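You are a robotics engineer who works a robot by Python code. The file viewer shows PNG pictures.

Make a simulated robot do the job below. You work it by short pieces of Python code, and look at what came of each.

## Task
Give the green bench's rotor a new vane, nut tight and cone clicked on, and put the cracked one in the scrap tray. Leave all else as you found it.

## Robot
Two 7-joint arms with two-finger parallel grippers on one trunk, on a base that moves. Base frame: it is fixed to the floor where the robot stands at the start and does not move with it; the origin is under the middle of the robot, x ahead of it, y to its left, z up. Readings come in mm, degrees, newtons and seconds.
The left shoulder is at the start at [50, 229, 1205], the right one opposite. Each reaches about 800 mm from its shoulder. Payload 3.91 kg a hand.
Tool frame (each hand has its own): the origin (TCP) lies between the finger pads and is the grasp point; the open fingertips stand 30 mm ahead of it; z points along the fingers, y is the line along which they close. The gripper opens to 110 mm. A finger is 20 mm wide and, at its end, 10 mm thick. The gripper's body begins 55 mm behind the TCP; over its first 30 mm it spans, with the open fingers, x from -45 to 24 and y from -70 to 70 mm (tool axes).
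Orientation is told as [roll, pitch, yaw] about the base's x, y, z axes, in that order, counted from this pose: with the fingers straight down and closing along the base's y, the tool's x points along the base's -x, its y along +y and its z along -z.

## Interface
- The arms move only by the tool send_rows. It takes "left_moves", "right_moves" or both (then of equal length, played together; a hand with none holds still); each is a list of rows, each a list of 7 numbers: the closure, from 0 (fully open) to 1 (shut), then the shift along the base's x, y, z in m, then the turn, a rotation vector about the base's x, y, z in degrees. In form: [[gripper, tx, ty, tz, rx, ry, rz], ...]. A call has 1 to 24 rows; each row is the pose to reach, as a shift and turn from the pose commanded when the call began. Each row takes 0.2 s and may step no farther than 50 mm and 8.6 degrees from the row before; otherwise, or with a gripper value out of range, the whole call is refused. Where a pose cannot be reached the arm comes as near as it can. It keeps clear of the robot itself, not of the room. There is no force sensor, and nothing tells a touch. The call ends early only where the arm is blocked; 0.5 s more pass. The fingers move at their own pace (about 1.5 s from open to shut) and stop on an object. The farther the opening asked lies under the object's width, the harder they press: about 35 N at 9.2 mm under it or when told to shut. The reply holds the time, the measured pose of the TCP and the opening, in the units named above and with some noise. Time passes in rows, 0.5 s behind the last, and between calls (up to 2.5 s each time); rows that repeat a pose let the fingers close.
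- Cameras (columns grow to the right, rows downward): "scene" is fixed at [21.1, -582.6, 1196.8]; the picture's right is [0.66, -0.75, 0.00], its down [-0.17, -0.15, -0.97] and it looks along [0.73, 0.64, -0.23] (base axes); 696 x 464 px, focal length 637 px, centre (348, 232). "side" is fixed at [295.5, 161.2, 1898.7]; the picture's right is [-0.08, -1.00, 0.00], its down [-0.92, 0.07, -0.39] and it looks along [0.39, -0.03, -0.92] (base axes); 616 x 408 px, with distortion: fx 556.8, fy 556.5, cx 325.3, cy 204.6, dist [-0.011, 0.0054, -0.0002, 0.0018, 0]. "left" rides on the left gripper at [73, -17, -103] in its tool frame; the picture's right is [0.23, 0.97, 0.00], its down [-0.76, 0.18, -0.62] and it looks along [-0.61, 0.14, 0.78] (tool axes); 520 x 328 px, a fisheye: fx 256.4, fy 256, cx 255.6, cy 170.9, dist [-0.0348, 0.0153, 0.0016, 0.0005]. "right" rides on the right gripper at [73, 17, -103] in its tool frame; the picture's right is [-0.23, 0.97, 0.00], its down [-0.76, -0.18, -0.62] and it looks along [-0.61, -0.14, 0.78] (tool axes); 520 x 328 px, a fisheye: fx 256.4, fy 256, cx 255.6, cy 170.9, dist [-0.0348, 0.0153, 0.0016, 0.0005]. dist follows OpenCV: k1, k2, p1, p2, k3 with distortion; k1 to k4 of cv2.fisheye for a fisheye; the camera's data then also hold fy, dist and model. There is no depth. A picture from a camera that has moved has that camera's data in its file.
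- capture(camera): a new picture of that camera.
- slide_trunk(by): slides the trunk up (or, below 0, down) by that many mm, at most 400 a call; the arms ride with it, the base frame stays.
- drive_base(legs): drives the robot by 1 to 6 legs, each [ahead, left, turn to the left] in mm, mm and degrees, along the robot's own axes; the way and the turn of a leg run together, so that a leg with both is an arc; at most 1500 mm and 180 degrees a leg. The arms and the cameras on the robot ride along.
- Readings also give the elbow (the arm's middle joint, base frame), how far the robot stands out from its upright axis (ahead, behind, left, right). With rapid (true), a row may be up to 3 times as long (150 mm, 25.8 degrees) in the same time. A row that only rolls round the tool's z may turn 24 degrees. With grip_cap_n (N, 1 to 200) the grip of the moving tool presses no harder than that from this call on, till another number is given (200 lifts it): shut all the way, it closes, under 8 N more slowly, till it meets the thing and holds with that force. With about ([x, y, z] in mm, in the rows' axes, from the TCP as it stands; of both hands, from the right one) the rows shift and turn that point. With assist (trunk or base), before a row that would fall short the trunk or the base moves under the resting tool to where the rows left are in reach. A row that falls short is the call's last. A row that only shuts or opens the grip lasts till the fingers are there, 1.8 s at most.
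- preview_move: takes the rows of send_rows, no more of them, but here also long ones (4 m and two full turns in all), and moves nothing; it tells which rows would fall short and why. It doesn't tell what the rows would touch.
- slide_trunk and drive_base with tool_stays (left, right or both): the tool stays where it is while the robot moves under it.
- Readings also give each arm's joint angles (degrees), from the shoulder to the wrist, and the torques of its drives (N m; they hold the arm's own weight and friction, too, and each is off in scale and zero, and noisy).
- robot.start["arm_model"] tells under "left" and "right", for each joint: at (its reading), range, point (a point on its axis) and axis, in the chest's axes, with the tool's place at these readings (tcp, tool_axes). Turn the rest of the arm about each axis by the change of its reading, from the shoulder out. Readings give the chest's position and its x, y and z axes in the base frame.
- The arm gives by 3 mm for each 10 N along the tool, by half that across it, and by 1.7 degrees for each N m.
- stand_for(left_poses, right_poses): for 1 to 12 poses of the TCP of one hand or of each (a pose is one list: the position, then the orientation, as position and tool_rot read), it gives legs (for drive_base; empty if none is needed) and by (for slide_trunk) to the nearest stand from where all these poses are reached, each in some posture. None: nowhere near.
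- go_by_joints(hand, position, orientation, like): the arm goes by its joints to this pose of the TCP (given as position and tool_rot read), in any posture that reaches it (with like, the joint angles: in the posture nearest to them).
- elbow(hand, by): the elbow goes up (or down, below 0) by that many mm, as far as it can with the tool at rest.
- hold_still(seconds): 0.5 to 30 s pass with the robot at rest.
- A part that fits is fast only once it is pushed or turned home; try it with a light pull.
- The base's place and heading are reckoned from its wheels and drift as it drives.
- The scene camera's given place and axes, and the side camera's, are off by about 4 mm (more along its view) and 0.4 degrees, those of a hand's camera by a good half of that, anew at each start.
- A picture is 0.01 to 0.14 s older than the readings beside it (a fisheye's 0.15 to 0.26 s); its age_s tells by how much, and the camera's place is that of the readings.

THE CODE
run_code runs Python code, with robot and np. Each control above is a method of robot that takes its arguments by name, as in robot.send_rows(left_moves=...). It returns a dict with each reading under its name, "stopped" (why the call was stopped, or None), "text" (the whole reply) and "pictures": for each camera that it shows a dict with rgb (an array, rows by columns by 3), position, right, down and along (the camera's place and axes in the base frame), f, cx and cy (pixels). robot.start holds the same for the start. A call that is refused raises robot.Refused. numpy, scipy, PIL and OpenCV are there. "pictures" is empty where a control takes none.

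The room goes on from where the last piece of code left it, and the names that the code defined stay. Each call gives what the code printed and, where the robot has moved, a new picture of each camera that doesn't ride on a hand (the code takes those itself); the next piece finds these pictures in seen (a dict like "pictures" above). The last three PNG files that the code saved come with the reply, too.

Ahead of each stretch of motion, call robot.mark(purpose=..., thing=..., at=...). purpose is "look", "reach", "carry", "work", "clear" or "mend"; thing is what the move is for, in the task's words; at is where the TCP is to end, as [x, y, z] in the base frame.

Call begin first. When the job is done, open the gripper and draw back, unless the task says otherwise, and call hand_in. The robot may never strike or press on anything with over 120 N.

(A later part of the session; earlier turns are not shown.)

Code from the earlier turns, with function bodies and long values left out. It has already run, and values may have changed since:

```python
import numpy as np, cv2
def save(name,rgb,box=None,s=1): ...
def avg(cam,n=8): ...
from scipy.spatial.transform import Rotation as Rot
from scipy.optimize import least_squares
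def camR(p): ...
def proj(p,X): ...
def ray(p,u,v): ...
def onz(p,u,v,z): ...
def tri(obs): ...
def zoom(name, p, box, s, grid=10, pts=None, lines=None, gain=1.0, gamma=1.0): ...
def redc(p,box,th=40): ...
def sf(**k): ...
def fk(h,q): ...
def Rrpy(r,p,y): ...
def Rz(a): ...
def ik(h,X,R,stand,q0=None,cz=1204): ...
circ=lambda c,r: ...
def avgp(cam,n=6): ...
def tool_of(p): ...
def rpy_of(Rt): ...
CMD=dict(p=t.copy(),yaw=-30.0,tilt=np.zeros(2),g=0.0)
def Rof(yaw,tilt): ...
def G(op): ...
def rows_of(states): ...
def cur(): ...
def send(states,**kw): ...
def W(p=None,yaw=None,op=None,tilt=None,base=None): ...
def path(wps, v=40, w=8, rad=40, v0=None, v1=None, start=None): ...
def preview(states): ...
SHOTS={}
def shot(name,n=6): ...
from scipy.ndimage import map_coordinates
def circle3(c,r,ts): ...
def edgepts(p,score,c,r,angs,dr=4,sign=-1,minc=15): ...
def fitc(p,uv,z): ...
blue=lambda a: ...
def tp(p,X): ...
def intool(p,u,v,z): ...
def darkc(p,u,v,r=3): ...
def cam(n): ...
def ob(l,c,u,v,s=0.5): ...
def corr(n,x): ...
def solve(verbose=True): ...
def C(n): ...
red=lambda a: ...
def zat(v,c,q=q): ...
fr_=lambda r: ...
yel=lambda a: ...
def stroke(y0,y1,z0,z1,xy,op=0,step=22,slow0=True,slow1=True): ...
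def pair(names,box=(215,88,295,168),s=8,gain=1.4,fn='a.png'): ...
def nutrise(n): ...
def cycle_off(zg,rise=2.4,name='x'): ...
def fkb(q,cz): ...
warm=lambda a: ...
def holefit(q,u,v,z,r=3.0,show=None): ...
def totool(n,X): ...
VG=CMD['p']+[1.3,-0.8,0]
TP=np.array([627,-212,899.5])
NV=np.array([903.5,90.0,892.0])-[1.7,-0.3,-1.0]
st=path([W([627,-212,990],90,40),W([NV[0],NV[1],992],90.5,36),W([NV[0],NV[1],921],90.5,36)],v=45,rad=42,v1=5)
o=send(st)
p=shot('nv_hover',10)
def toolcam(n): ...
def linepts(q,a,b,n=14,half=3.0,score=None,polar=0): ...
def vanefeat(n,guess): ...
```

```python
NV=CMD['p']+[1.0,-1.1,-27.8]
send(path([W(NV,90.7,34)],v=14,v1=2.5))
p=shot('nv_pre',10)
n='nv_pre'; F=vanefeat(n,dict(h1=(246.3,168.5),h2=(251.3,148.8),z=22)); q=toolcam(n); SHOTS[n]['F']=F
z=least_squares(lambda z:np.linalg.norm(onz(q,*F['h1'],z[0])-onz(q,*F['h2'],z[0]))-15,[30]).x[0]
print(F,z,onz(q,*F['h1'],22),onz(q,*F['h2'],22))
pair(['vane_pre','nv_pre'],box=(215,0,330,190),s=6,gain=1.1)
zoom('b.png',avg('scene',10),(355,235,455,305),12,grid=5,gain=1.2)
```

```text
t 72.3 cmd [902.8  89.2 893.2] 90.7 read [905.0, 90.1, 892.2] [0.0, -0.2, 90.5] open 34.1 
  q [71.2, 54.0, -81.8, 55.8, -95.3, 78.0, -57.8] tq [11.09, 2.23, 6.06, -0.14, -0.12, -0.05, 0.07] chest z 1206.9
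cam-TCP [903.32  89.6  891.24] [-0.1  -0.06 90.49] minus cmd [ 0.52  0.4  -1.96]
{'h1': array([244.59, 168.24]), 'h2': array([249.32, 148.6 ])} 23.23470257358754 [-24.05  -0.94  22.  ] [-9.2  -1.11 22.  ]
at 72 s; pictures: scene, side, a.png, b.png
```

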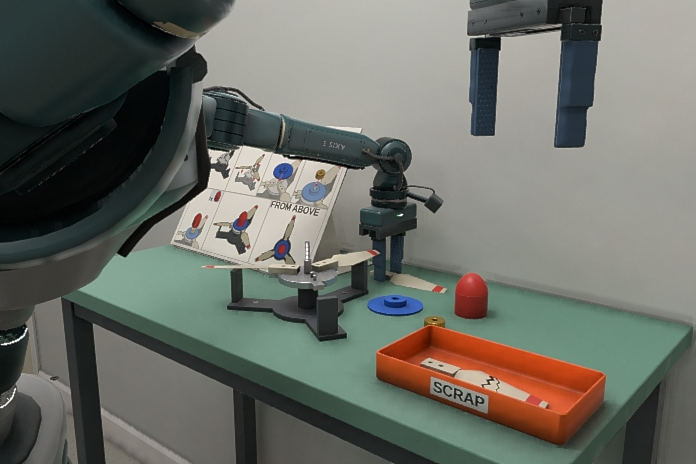

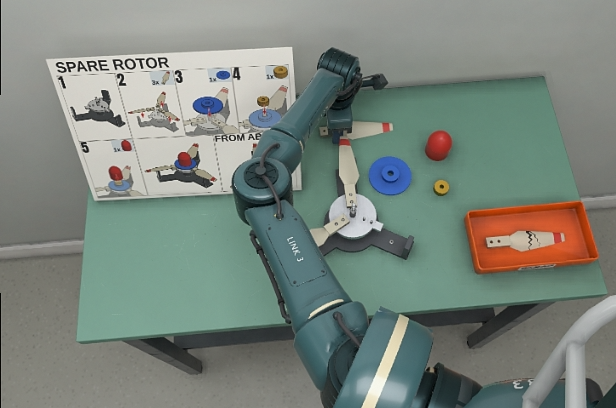

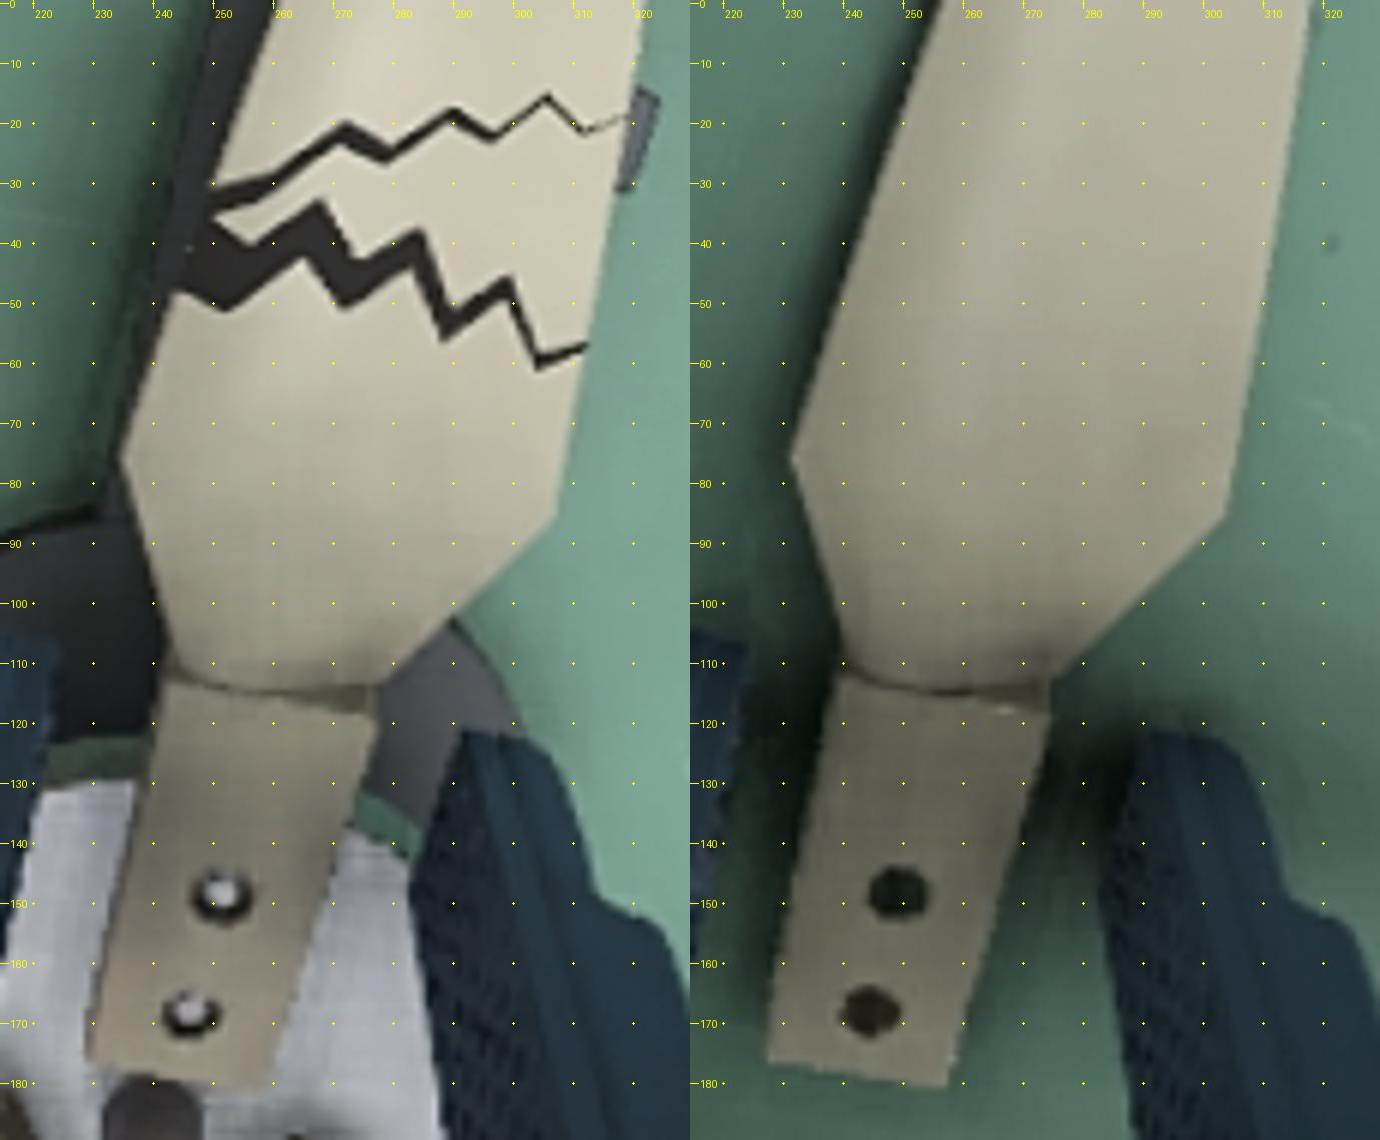

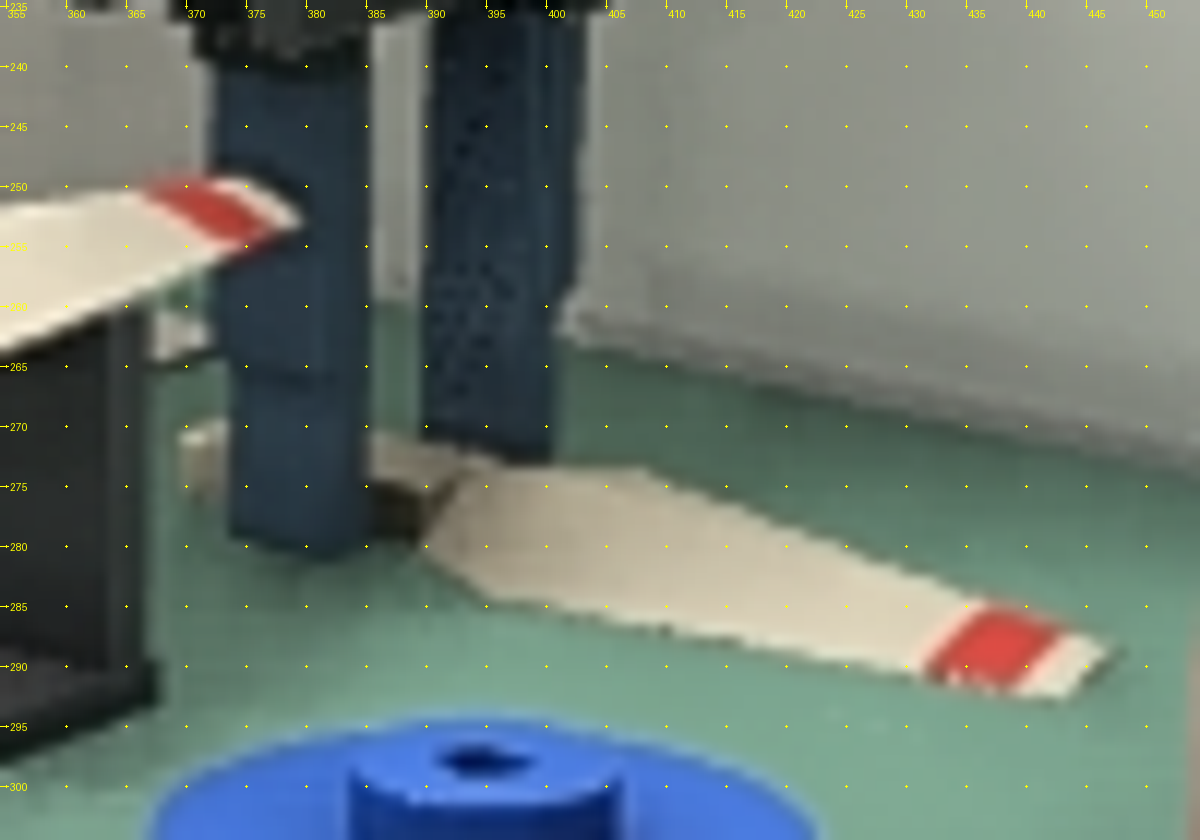

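```python
NV=CMD['p']+[0.7,0,0]
send([W(NV,op=28),W(NV,op=0)])
p=shot('nv_g',8)
n='nv_g'; F=vanefeat(n,dict(h1=(245.9,168.5),h2=(250.7,148.8),z=22)); q=toolcam(n); print(F,onz(q,*F['h1'],22),onz(q,*F['h2'],22))
ok=abs(onz(q,*F['h2'],22)[0]+9.35)<1.5
if ok:
    robot.mark(purpose='carry',thing='new vane',at=[663.5,36.6,951.5])
    st=path([W([NV[0],NV[1],1005],90.7),W([VG[0],VG[1],1022],60.4),W([VG[0],VG[1],VG[2]+15],60.4)],v=40,rad=40,v0=6,v1=3)
    print(len(st)); send(st)
    p=shot('nv_up',10); save('l.png',p['rgb'],None,2.5)
    pair(['vane_up','nv_up'],box=(195,90,315,215),s=6,gain=1.1)
    zoom('b.png',avg('scene',8),(270,230,355,315),10,grid=5,gain=1.2)
```

```text
t 73.3 cmd [903.5  89.2 893.2] 90.7 read [904.7, 89.1, 893.7] [0.1, -0.2, 90.4] open 19.1 
  q [71.3, 53.8, -81.8, 55.6, -95.3, 78.2, -57.9] tq [11.43, 2.13, 6.43, 0.28, -0.09, -0.05, 0.01] chest z 1206.9
cam-TCP [904.91  88.66 892.19] [-0.07 -0.09 90.45] minus cmd [ 1.41 -0.54 -1.01]
{'h1': array([245.41, 168.83]), 'h2': array([250.32, 149.62])} [-24.39  -0.35  22.  ] [-9.77 -0.39 22.  ]
13
t 76.3 cmd [661.58  36.29 967.3 ] 60.4 read [662.1, 37.1, 966.9] [-0.1, 0.0, 60.2] open 19.1 
  q [72.2, 76.6, -81.6, 125.4, -98.5, 85.0, -40.8] tq [5.92, 1.3, 7.01, 1.05, -0.14, -0.11, 0.04] chest z 1210.7
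cam-TCP [660.33  36.93 967.05] [-0.01  0.12 60.12] minus cmd [-1.25  0.63 -0.25]
at 76 s; pictures: scene, side, l.png, a.png, b.png
```

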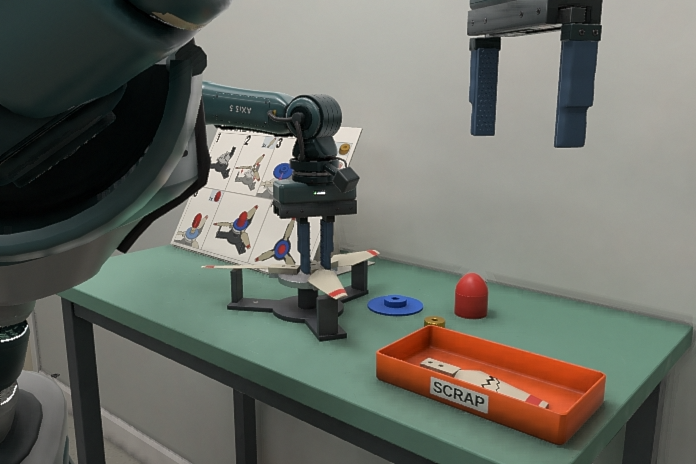

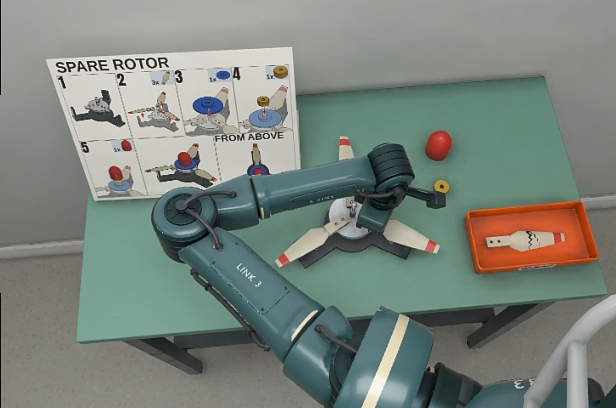

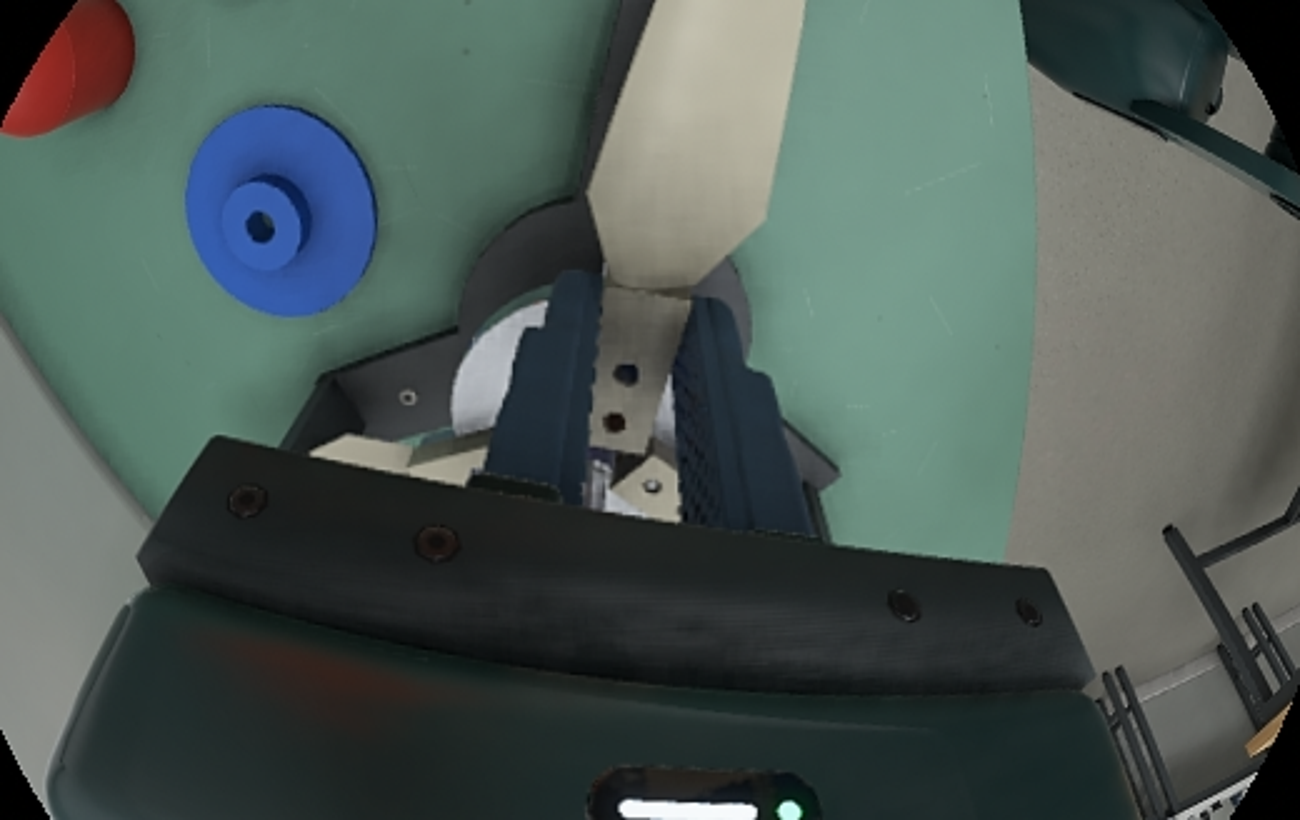

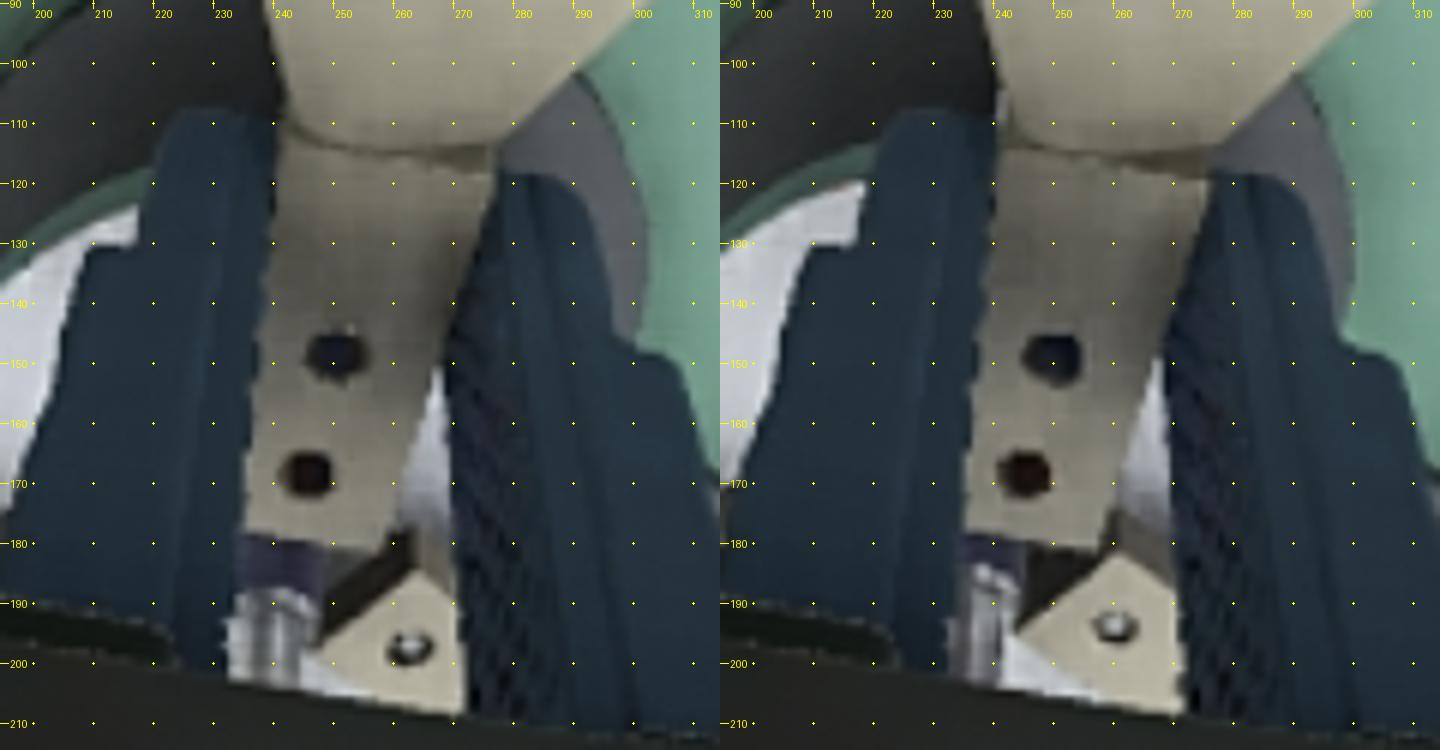

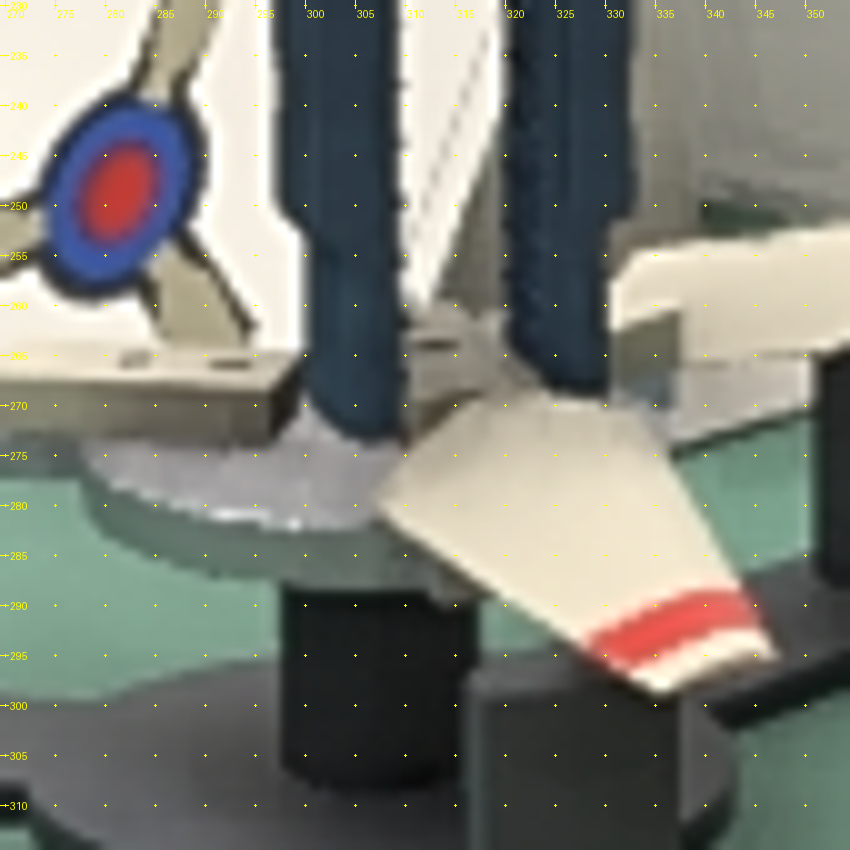

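```python
from scipy.ndimage import gaussian_filter
def posed(n,d):
    # camera of shot n after the tool is shifted by d[:3] and turned by d[3:] (deg) about the TCP
    q=dict(C(n)); t,Rt=tool_of(SHOTS[n]); Q=Rot.from_rotvec(np.radians(d[3:])).as_matrix(); R=camR(q)@Q.T
    q.update(position=Q@(q['position']-t)+t+d[:3],right=R[0],down=R[1],along=R[2]); return q,t+d[:3],Q@Rt
def register(ref,n,patches,d0=None,dref=np.zeros(6),rs=0.12,verbose=True):
    qa,ta,Ra=posed(ref,dref); PTS=[]
    for u,v,r,z in patches:
        uv=np.array([(u+i,v+j) for i in range(-r,r+1) for j in range(-r,r+1) if i*i+j*j<=r*r],float)
        PTS.append((uv,np.array([onz(qa,a,b,z) for a,b in uv])))
    d=np.zeros(6) if d0 is None else np.array(d0,float)
    for sg in (2.5,1.2,0.7):
        A=gaussian_filter(SHOTS[ref]['rgb'].astype(float),(sg,sg,0)); B=gaussian_filter(SHOTS[n]['rgb'].astype(float),(sg,sg,0))
        def smp(I,uv):
            s=np.concatenate([map_coordinates(I[...,c],[uv[:,1],uv[:,0]],order=1,mode='nearest') for c in range(3)]).reshape(3,-1)
            s=s-s.mean(1,keepdims=True); return s.ravel()/np.linalg.norm(s)
        SA=[smp(A,uv) for uv,X in PTS]
        def res(d):
            q=posed(n,d)[0]; return np.concatenate([(smp(B,proj(q,X))-sa)*25 for (uv,X),sa in zip(PTS,SA)]+[d[3:]/rs])
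        d=least_squares(res,d,diff_step=None,x_scale=[1,1,1,.2,.2,.2],jac=lambda d:np.array([(res(d+e)-res(d-e))/(2*e.sum()) for e in np.diag([.1,.1,.1,.03,.03,.03])]).T).x
    q,t,Rt=posed(n,d)
    if verbose: print(n,'vs',ref,'d',d,'TCP',t,rpy_of(Rt),'ncc',np.array([smp(B,proj(q,X))@sa for (uv,X),sa in zip(PTS,SA)]))
    return d,t,Rt
# patches in the picture with the cracked vane gripped on its pins
PG=[(160.5,169,8,866),(96.5,98,10,873),(123,161,7,866),(338,199,6,866),(183.5,22,5,859),(264,194,5,927),(184,165,7,918.5),(181,141,7,866),(100,132,8,862),(143,92,8,862),(100,48,8,862),(422,100,8,859),(38,30,8,865)]
t0,R0g=tool_of(SHOTS['vane_g']); print('ref',t0,rpy_of(R0g))
du,tu,Ru=register('vane_g','vane_up',PG)
dn,tn,Rn=register('vane_g','nv_up',PG)
dp,tpp,Rp=register('vane_g','vane_pre',PG)
n='nv_up'; F=vanefeat(n,dict(h1=(245.9,168.5),h2=(250.7,148.8),z=22)); q=toolcam(n); SHOTS[n]['F']=F
def holesw(n,t,Rt):
    q=toolcam(n); return np.array([t+Rt@onz(q,*SHOTS[n]['F'][k],22) for k in('h1','h2')])
Hn=holesw('nv_up',tn,Rn); Hp=holesw('vane_pre',tpp,Rp); Hg=holesw('vane_g',t0,R0g); Hu=holesw('vane_up',tu,Ru)
print('pre',Hp,'\ng',Hg,'\nup',Hu,'\nnew',Hn,'\nshift',Hp-Hn)
qa,qb=posed('vane_up',du)[0],posed('nv_up',dn)[0]
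for q,uv in ((qa,(262.7,197.3)),(qb,(260,193.8))): print('l1',holefit(q,*uv,929.3))
pair(['vane_pre','vane_g'],box=(236,138,262,178),s=24,gain=1.2)
```

```text
ref [663.95  36.69 951.47] [ 0.14  0.29 60.11]
vane_up vs vane_g d [ 0.05 -1.25 -0.73 -0.02 -0.04 -0.07] TCP [663.31  35.14 966.22] [ 0.11  0.23 60.05] ncc [0.98 1.   1.   0.99 0.97 0.97 1.   0.95 1.   0.98 0.99 0.98 0.99]
nv_up vs vane_g d [ 1.85 -0.23  0.69  0.22  0.14  0.11] TCP [662.17  36.7  967.74] [ 0.22 -0.   60.22] ncc [0.97 0.99 1.   0.98 0.94 0.42 0.97 0.93 1.   0.98 0.99 0.95 0.98]
vane_pre vs vane_g d [-0.06  0.52 -0.08 -0.24 -0.01 -0.01] TCP [663.93  37.12 951.41] [ 0.01  0.47 60.08] ncc [ 0.98  1.    1.    0.64  0.99  0.98 -0.19  0.9   1.    0.99  1.    1.    0.99]
pre [[675.82  58.22 929.21]
 [668.29  45.26 929.33]] 
g [[676.07  57.82 929.35]
 [668.82  44.53 929.43]] 
up [[675.5   56.11 944.13]
 [668.08  43.09 944.19]] 
new [[674.6   57.64 945.74]
 [667.37  44.9  945.74]] 
shift [[  1.22   0.58 -16.53]
 [  0.93   0.36 -16.4 ]]
l1 (array([676.1 ,  97.39, 929.3 ]), np.float64(3.3240044831845355), np.float64(0.19223405520171125), array([262.92, 197.82]))
l1 (array([675.91,  96.73, 929.3 ]), np.float64(3.072060447080769), np.float64(0.16152343013238177), array([260.59, 194.32]))
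at 76 s; pictures: a.png
```

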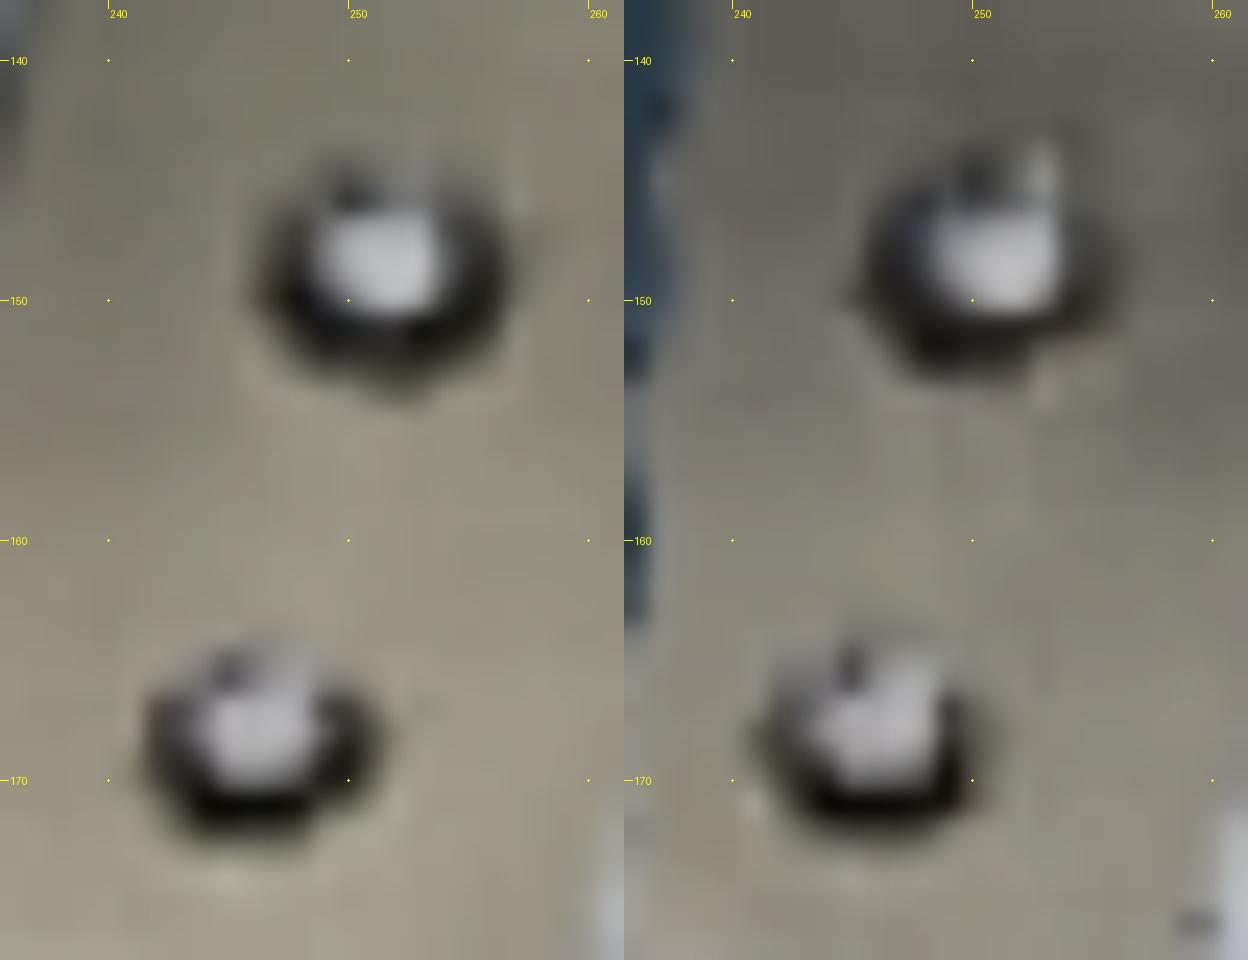

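```python
c=CMD['p']+[1.1,0.1,-5]
send([W(CMD['p']+[0.7,0.05,-2.5]),W(c)])
p=shot('nv_2',12)
PG2=[x for x in PG if x[:2] not in((264,194),(184,165))]+[(183,168,5,918.5),(262,193,4,926)]
n='nv_2'; F=vanefeat(n,dict(h1=(245.9,168.5),h2=(250.7,148.8),z=22)); SHOTS[n]['F']=F
d2,t2,R2=register('vane_g',n,PG2)
H2=holesw(n,t2,R2); HT=(Hp+Hg)/2; print('new',H2,'\nshift',HT-H2)
# near landmarks as a cross-check
dh,th,Rh=register('vane_g','vane_hover',PG2,d0=[0,0,0,0,0,0])
qh=posed('vane_hover',dh)[0]
for k,uv in dict(c1=(245.2,142.7),c2=(249.2,124.5),l1=(261,182.9)).items(): print(k,holefit(qh,*uv,929.3)[0])
q=posed(n,d2)[0]; uv=proj(q,[676,97.2,929.3])[0]; print('l1 now',holefit(q,*uv,929.3))
pair(['vane_g',n],box=(195,90,315,215),s=6,gain=1.1)
```

```text
t 77.1 cmd [662.68  36.39 962.3 ] 60.4 read [664.2, 36.4, 962.9] [-0.1, 0.1, 60.2] open 19.1 
  q [71.7, 76.2, -81.9, 124.7, -99.1, 84.4, -41.1] tq [6.22, 1.48, 6.97, 0.69, -0.19, -0.03, 0.11] chest z 1210.7
cam-TCP [663.29  36.08 960.69] [ 0.03  0.17 60.14] minus cmd [ 0.61 -0.31 -1.61]
nv_2 vs vane_g d [-0.25  0.57  2.1  -0.05 -0.17 -0.02] TCP [663.04  36.65 962.79] [-0.14  0.13 60.12] ncc [0.96 1.   1.   0.99 0.96 0.95 1.   0.99 0.99 0.98 0.98 0.98 0.91]
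new [[675.46  57.29 940.74]
 [668.18  44.68 940.77]] 
shift [[  0.48   0.73 -11.46]
 [  0.38   0.22 -11.39]]
vane_hover vs vane_g d [-1.23 -0.82 -0.17  0.24 -0.09 -0.08] TCP [662.06  36.96 980.73] [ 0.21 -0.05 59.56] ncc [ 0.9   0.99  0.99  0.41  0.95  0.66  0.99  0.99  0.98  0.91  1.   -0.31  0.87]
c1 [675.61  57.21 929.3 ]
c2 [668.26  44.14 929.3 ]
l1 [676.    96.89 929.3 ]
l1 now (array([675.41,  97.45, 929.3 ]), np.float64(3.279022846067988), np.float64(0.17716254692384314), array([263.12, 199.57]))
at 77 s; pictures: scene, side, a.png
```

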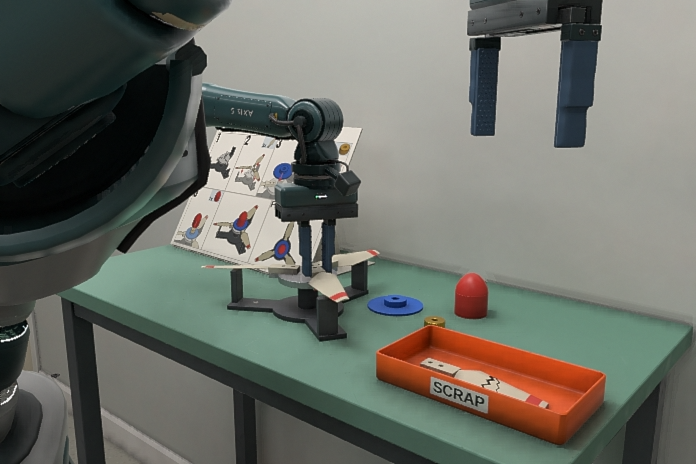

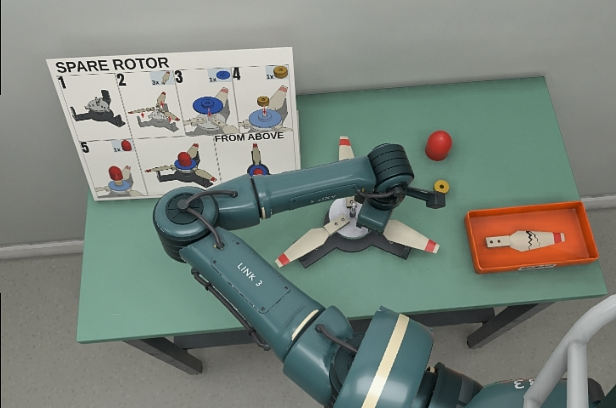

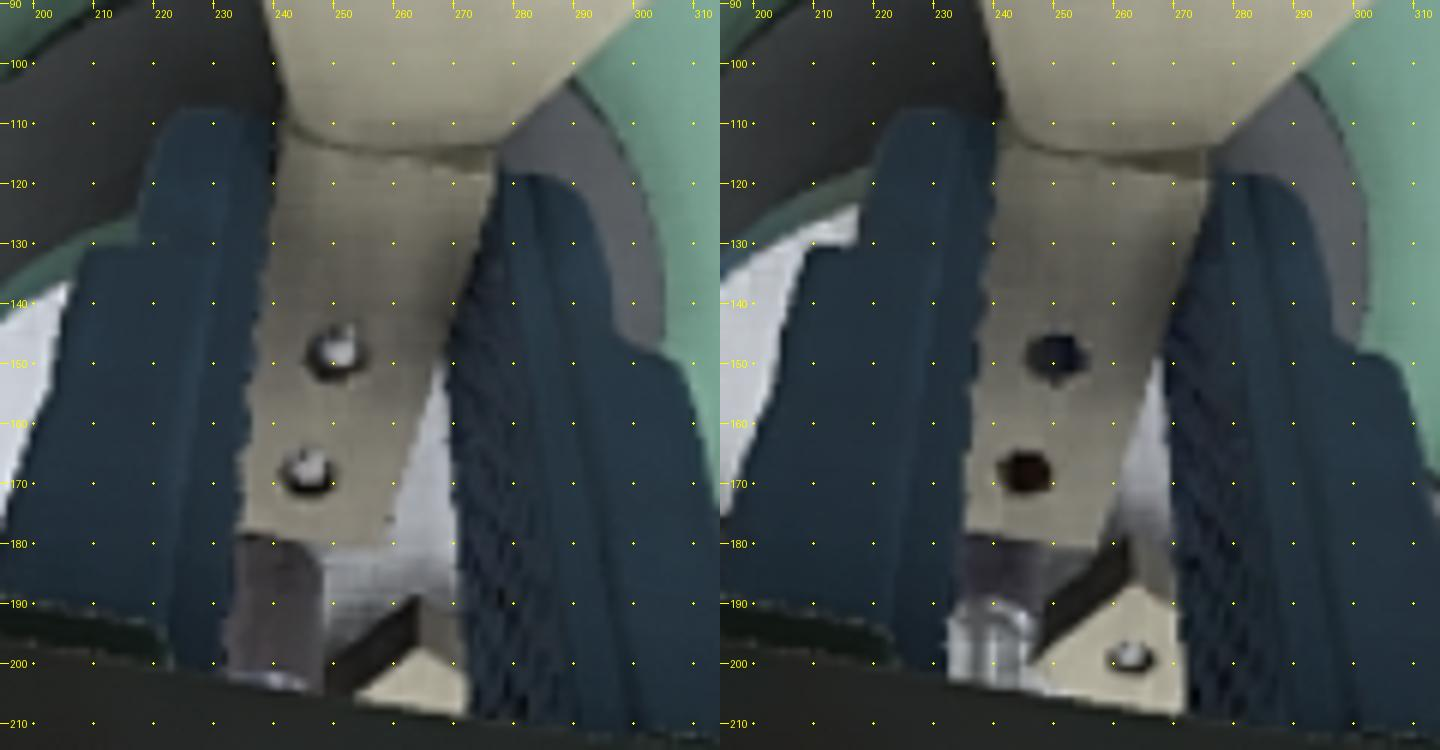

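```python
c=CMD['p'].copy()
send([W(c+[0,0.3,-1.5]),W(c+[0,0.35,-3.5]),W(c+[0,0.35,-6])])
p=shot('nv_3',10); n='nv_3'
F=vanefeat(n,dict(h1=(245.9,168.5),h2=(250.7,148.8),z=22)); SHOTS[n]['F']=F; print(F)
d3,t3,R3=register('vane_g',n,PG2)
print(holesw(n,t3,R3)-HT)
pair(['vane_g',n],box=(195,90,315,215),s=6,gain=1.1)
```

```text
t 78.0 cmd [662.68  36.74 956.3 ] 60.4 read [663.2, 36.4, 955.6] [-0.1, 0.1, 60.2] open 19.1 
  q [70.9, 76.1, -82.4, 124.6, -99.9, 83.6, -41.0] tq [5.75, 1.83, 6.71, 0.5, -0.26, 0.02, 0.08] chest z 1210.6
cam-TCP [663.27  37.26 955.39] [-0.05  0.15 60.19] minus cmd [ 0.6   0.51 -0.91]
{'h1': array([245.25, 168.75]), 'h2': array([250.19, 149.39])}
nv_3 vs vane_g d [-0.09 -1.14  2.27  0.    0.11 -0.05] TCP [663.18  36.12 957.66] [ 0.04  0.2  60.14] ncc [0.97 1.   1.   0.99 0.98 0.98 1.   0.97 0.99 0.95 0.99 0.99 0.97]
[[-0.29 -1.07  6.29]
 [-0.19 -0.74  6.24]]
at 78 s; pictures: scene, side, a.png
```

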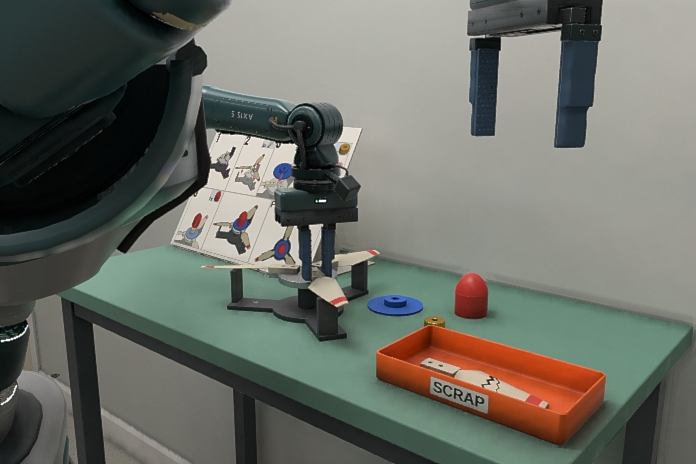

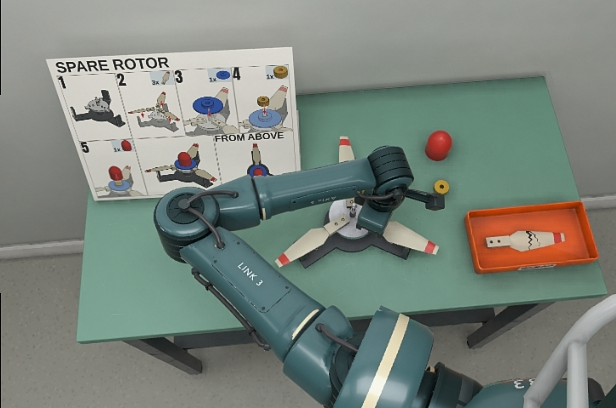

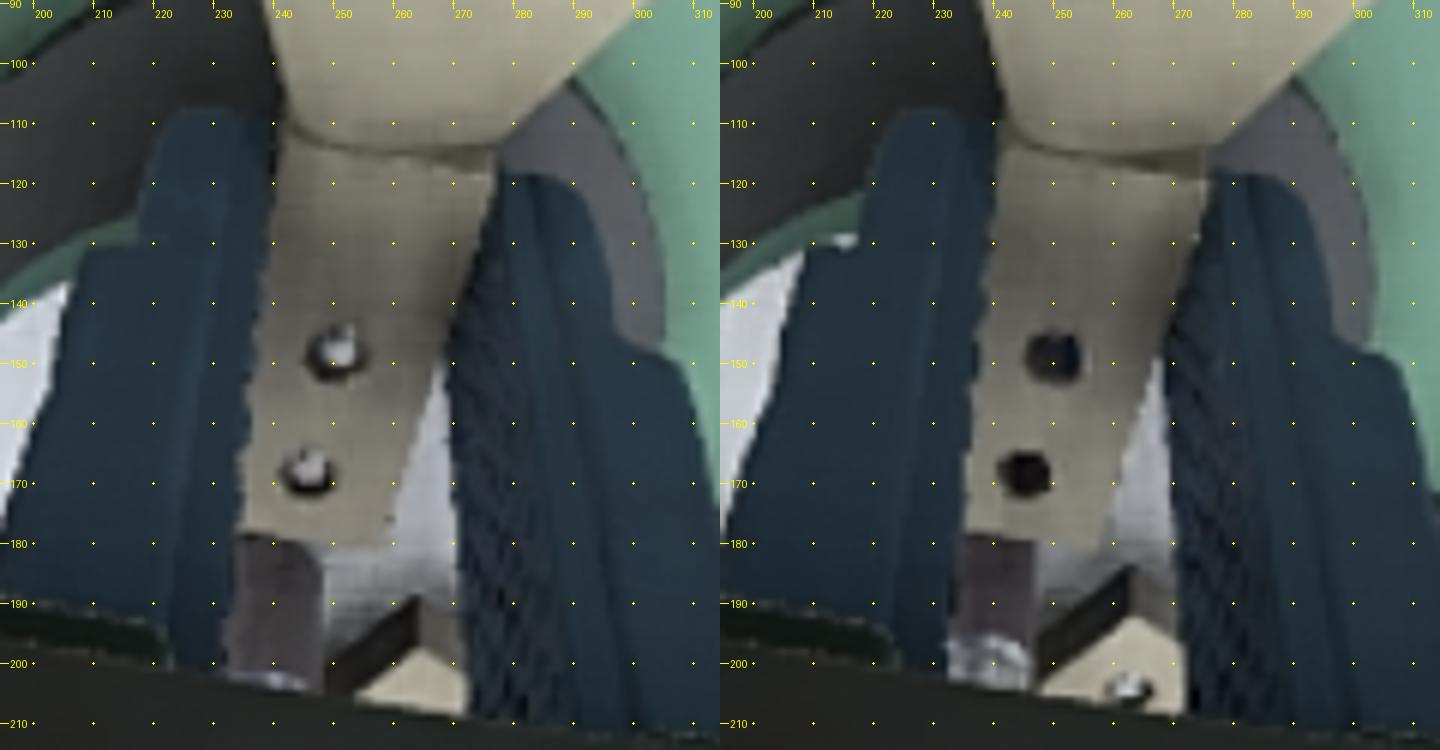

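```python
c=CMD['p'].copy()
send([W(c+[0.1,0.3,-2.2]),W(c+[0.1,0.5,-4.2]),W(c+[0.1,0.5,-5.6])])
p=shot('nv_4',10); n='nv_4'
F=vanefeat(n,dict(h1=(245.9,168.5),h2=(250.7,148.8),z=22)); SHOTS[n]['F']=F; print(F)
d4,t4,R4=register('vane_g',n,PG2)
print(holesw(n,t4,R4)-HT)
pair(['vane_g',n],box=(195,90,315,215),s=6,gain=1.1)
zoom('b.png',avg('scene',8),(270,230,355,315),10,grid=5,gain=1.2)
```

```text
t 78.8 cmd [662.78  37.24 950.7 ] 60.4 read [664.2, 36.3, 953.6] [-0.1, 0.0, 60.2] open 19.1 
  q [70.5, 76.0, -82.6, 124.3, -100.4, 83.1, -41.0] tq [5.28, 2.15, 5.9, -0.57, -0.8, 0.18, 0.09] chest z 1211.9
cam-TCP [662.71  37.36 953.02] [ 0.    0.07 60.23] minus cmd [-0.07  0.12  2.32]
{'h1': array([245.28, 168.67]), 'h2': array([250.32, 149.37])}
nv_4 vs vane_g d [ 0.56 -1.46 -0.14 -0.11  0.04 -0.08] TCP [663.27  35.9  952.88] [-0.01  0.18 60.15] ncc [0.99 1.   1.   1.   0.98 0.99 1.   0.99 0.99 0.98 0.99 0.99 0.99]
[[-0.22 -1.35  1.52]
 [-0.17 -0.95  1.47]]
at 79 s; pictures: scene, side, a.png, b.png
```

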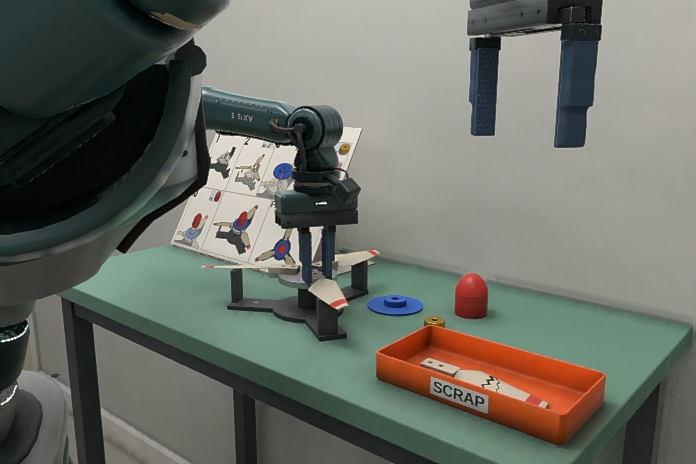

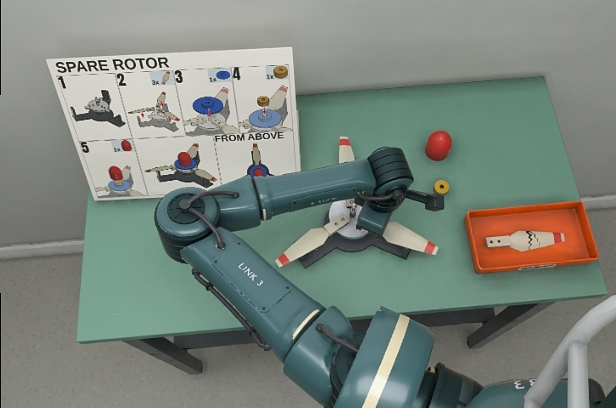

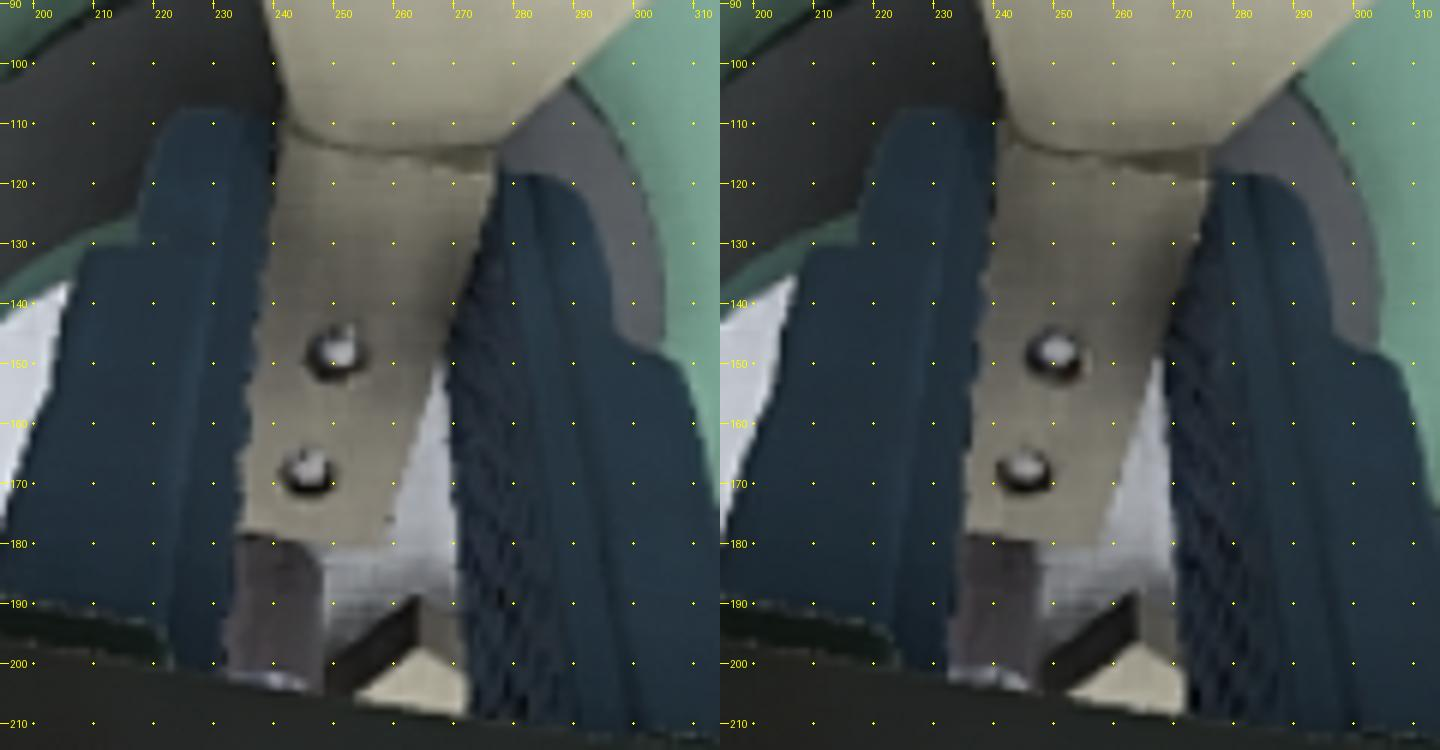

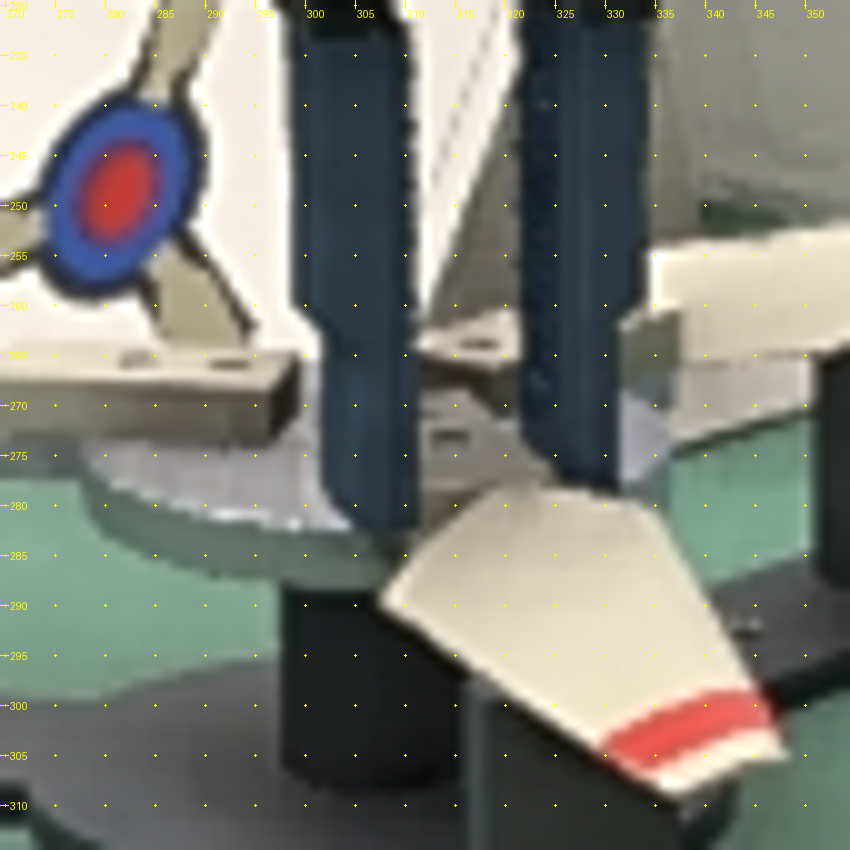

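```python
robot.mark(purpose='clear',thing='new vane',at=[663,37,990])
c=CMD['p']+[0,0,1.8]
send([W(c,op=38)])
p=shot('nv_rel',6)
robot.mark(purpose='reach',thing='blue plate',at=[791.5,-10,895.5])
tg=np.array([790.5,-10,898])
st=path([W([c[0],c[1],997],60.4,40),W([tg[0],tg[1],990],88,52),W(tg,90,52)],v=40,rad=32,v0=8,v1=3)
print(len(st)); send(st)
p=shot('plate_pre',10); save('l.png',p['rgb'],None,2)
def platefit(n,z=33):
    q=toolcam(n); uv=edgepts(q,blue,[0,0,z],43.8,np.r_[-40:41:5,150:186:5],dr=4); return fitc(q,uv,z),len(uv)
for n in('plate_down','plate_rel','plate_pre'): print(n,platefit(n))
zoom('a.png',avg('scene',8),(255,225,450,330),6,grid=0,gain=1.2)
```

```text
t 79.6 cmd [662.78  37.24 952.5 ] 60.4 read [664.0, 37.4, 951.8] [-0.1, 0.0, 60.2] open 38.1 
  q [70.4, 76.0, -82.5, 124.2, -100.5, 83.1, -41.1] tq [6.82, 2.34, 6.8, 0.82, -0.11, -0.07, 0.11] chest z 1210.4
cam-TCP [664.41  38.53 952.58] [-0.05  0.   60.26] minus cmd [1.63 1.28 0.08]
9
t 81.9 cmd [790.5 -10.  898. ] 90.0 read [792.2, -8.0, 896.9] [-0.1, 0.1, 89.9] open 51.0 
  q [70.9, 57.1, -85.0, 88.7, -100.2, 78.6, -27.9] tq [10.57, 2.44, 7.33, 0.72, -0.12, -0.18, 0.03] chest z 1206.0
cam-TCP [792.84  -8.67 895.73] [-0.1   0.19 89.92] minus cmd [ 2.34  1.33 -2.27]
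plate_down ((array([ 1.12, -0.05, 44.13]), np.float64(0.12214208772207948)), 25)
plate_rel ((array([ 0.67, -0.19, 44.52]), np.float64(0.11751474391432236)), 25)
plate_pre ((array([ 2.8 ,  0.53, 43.7 ]), np.float64(0.10447032478015268)), 25)
at 82 s; pictures: scene, side, l.png, a.png
```

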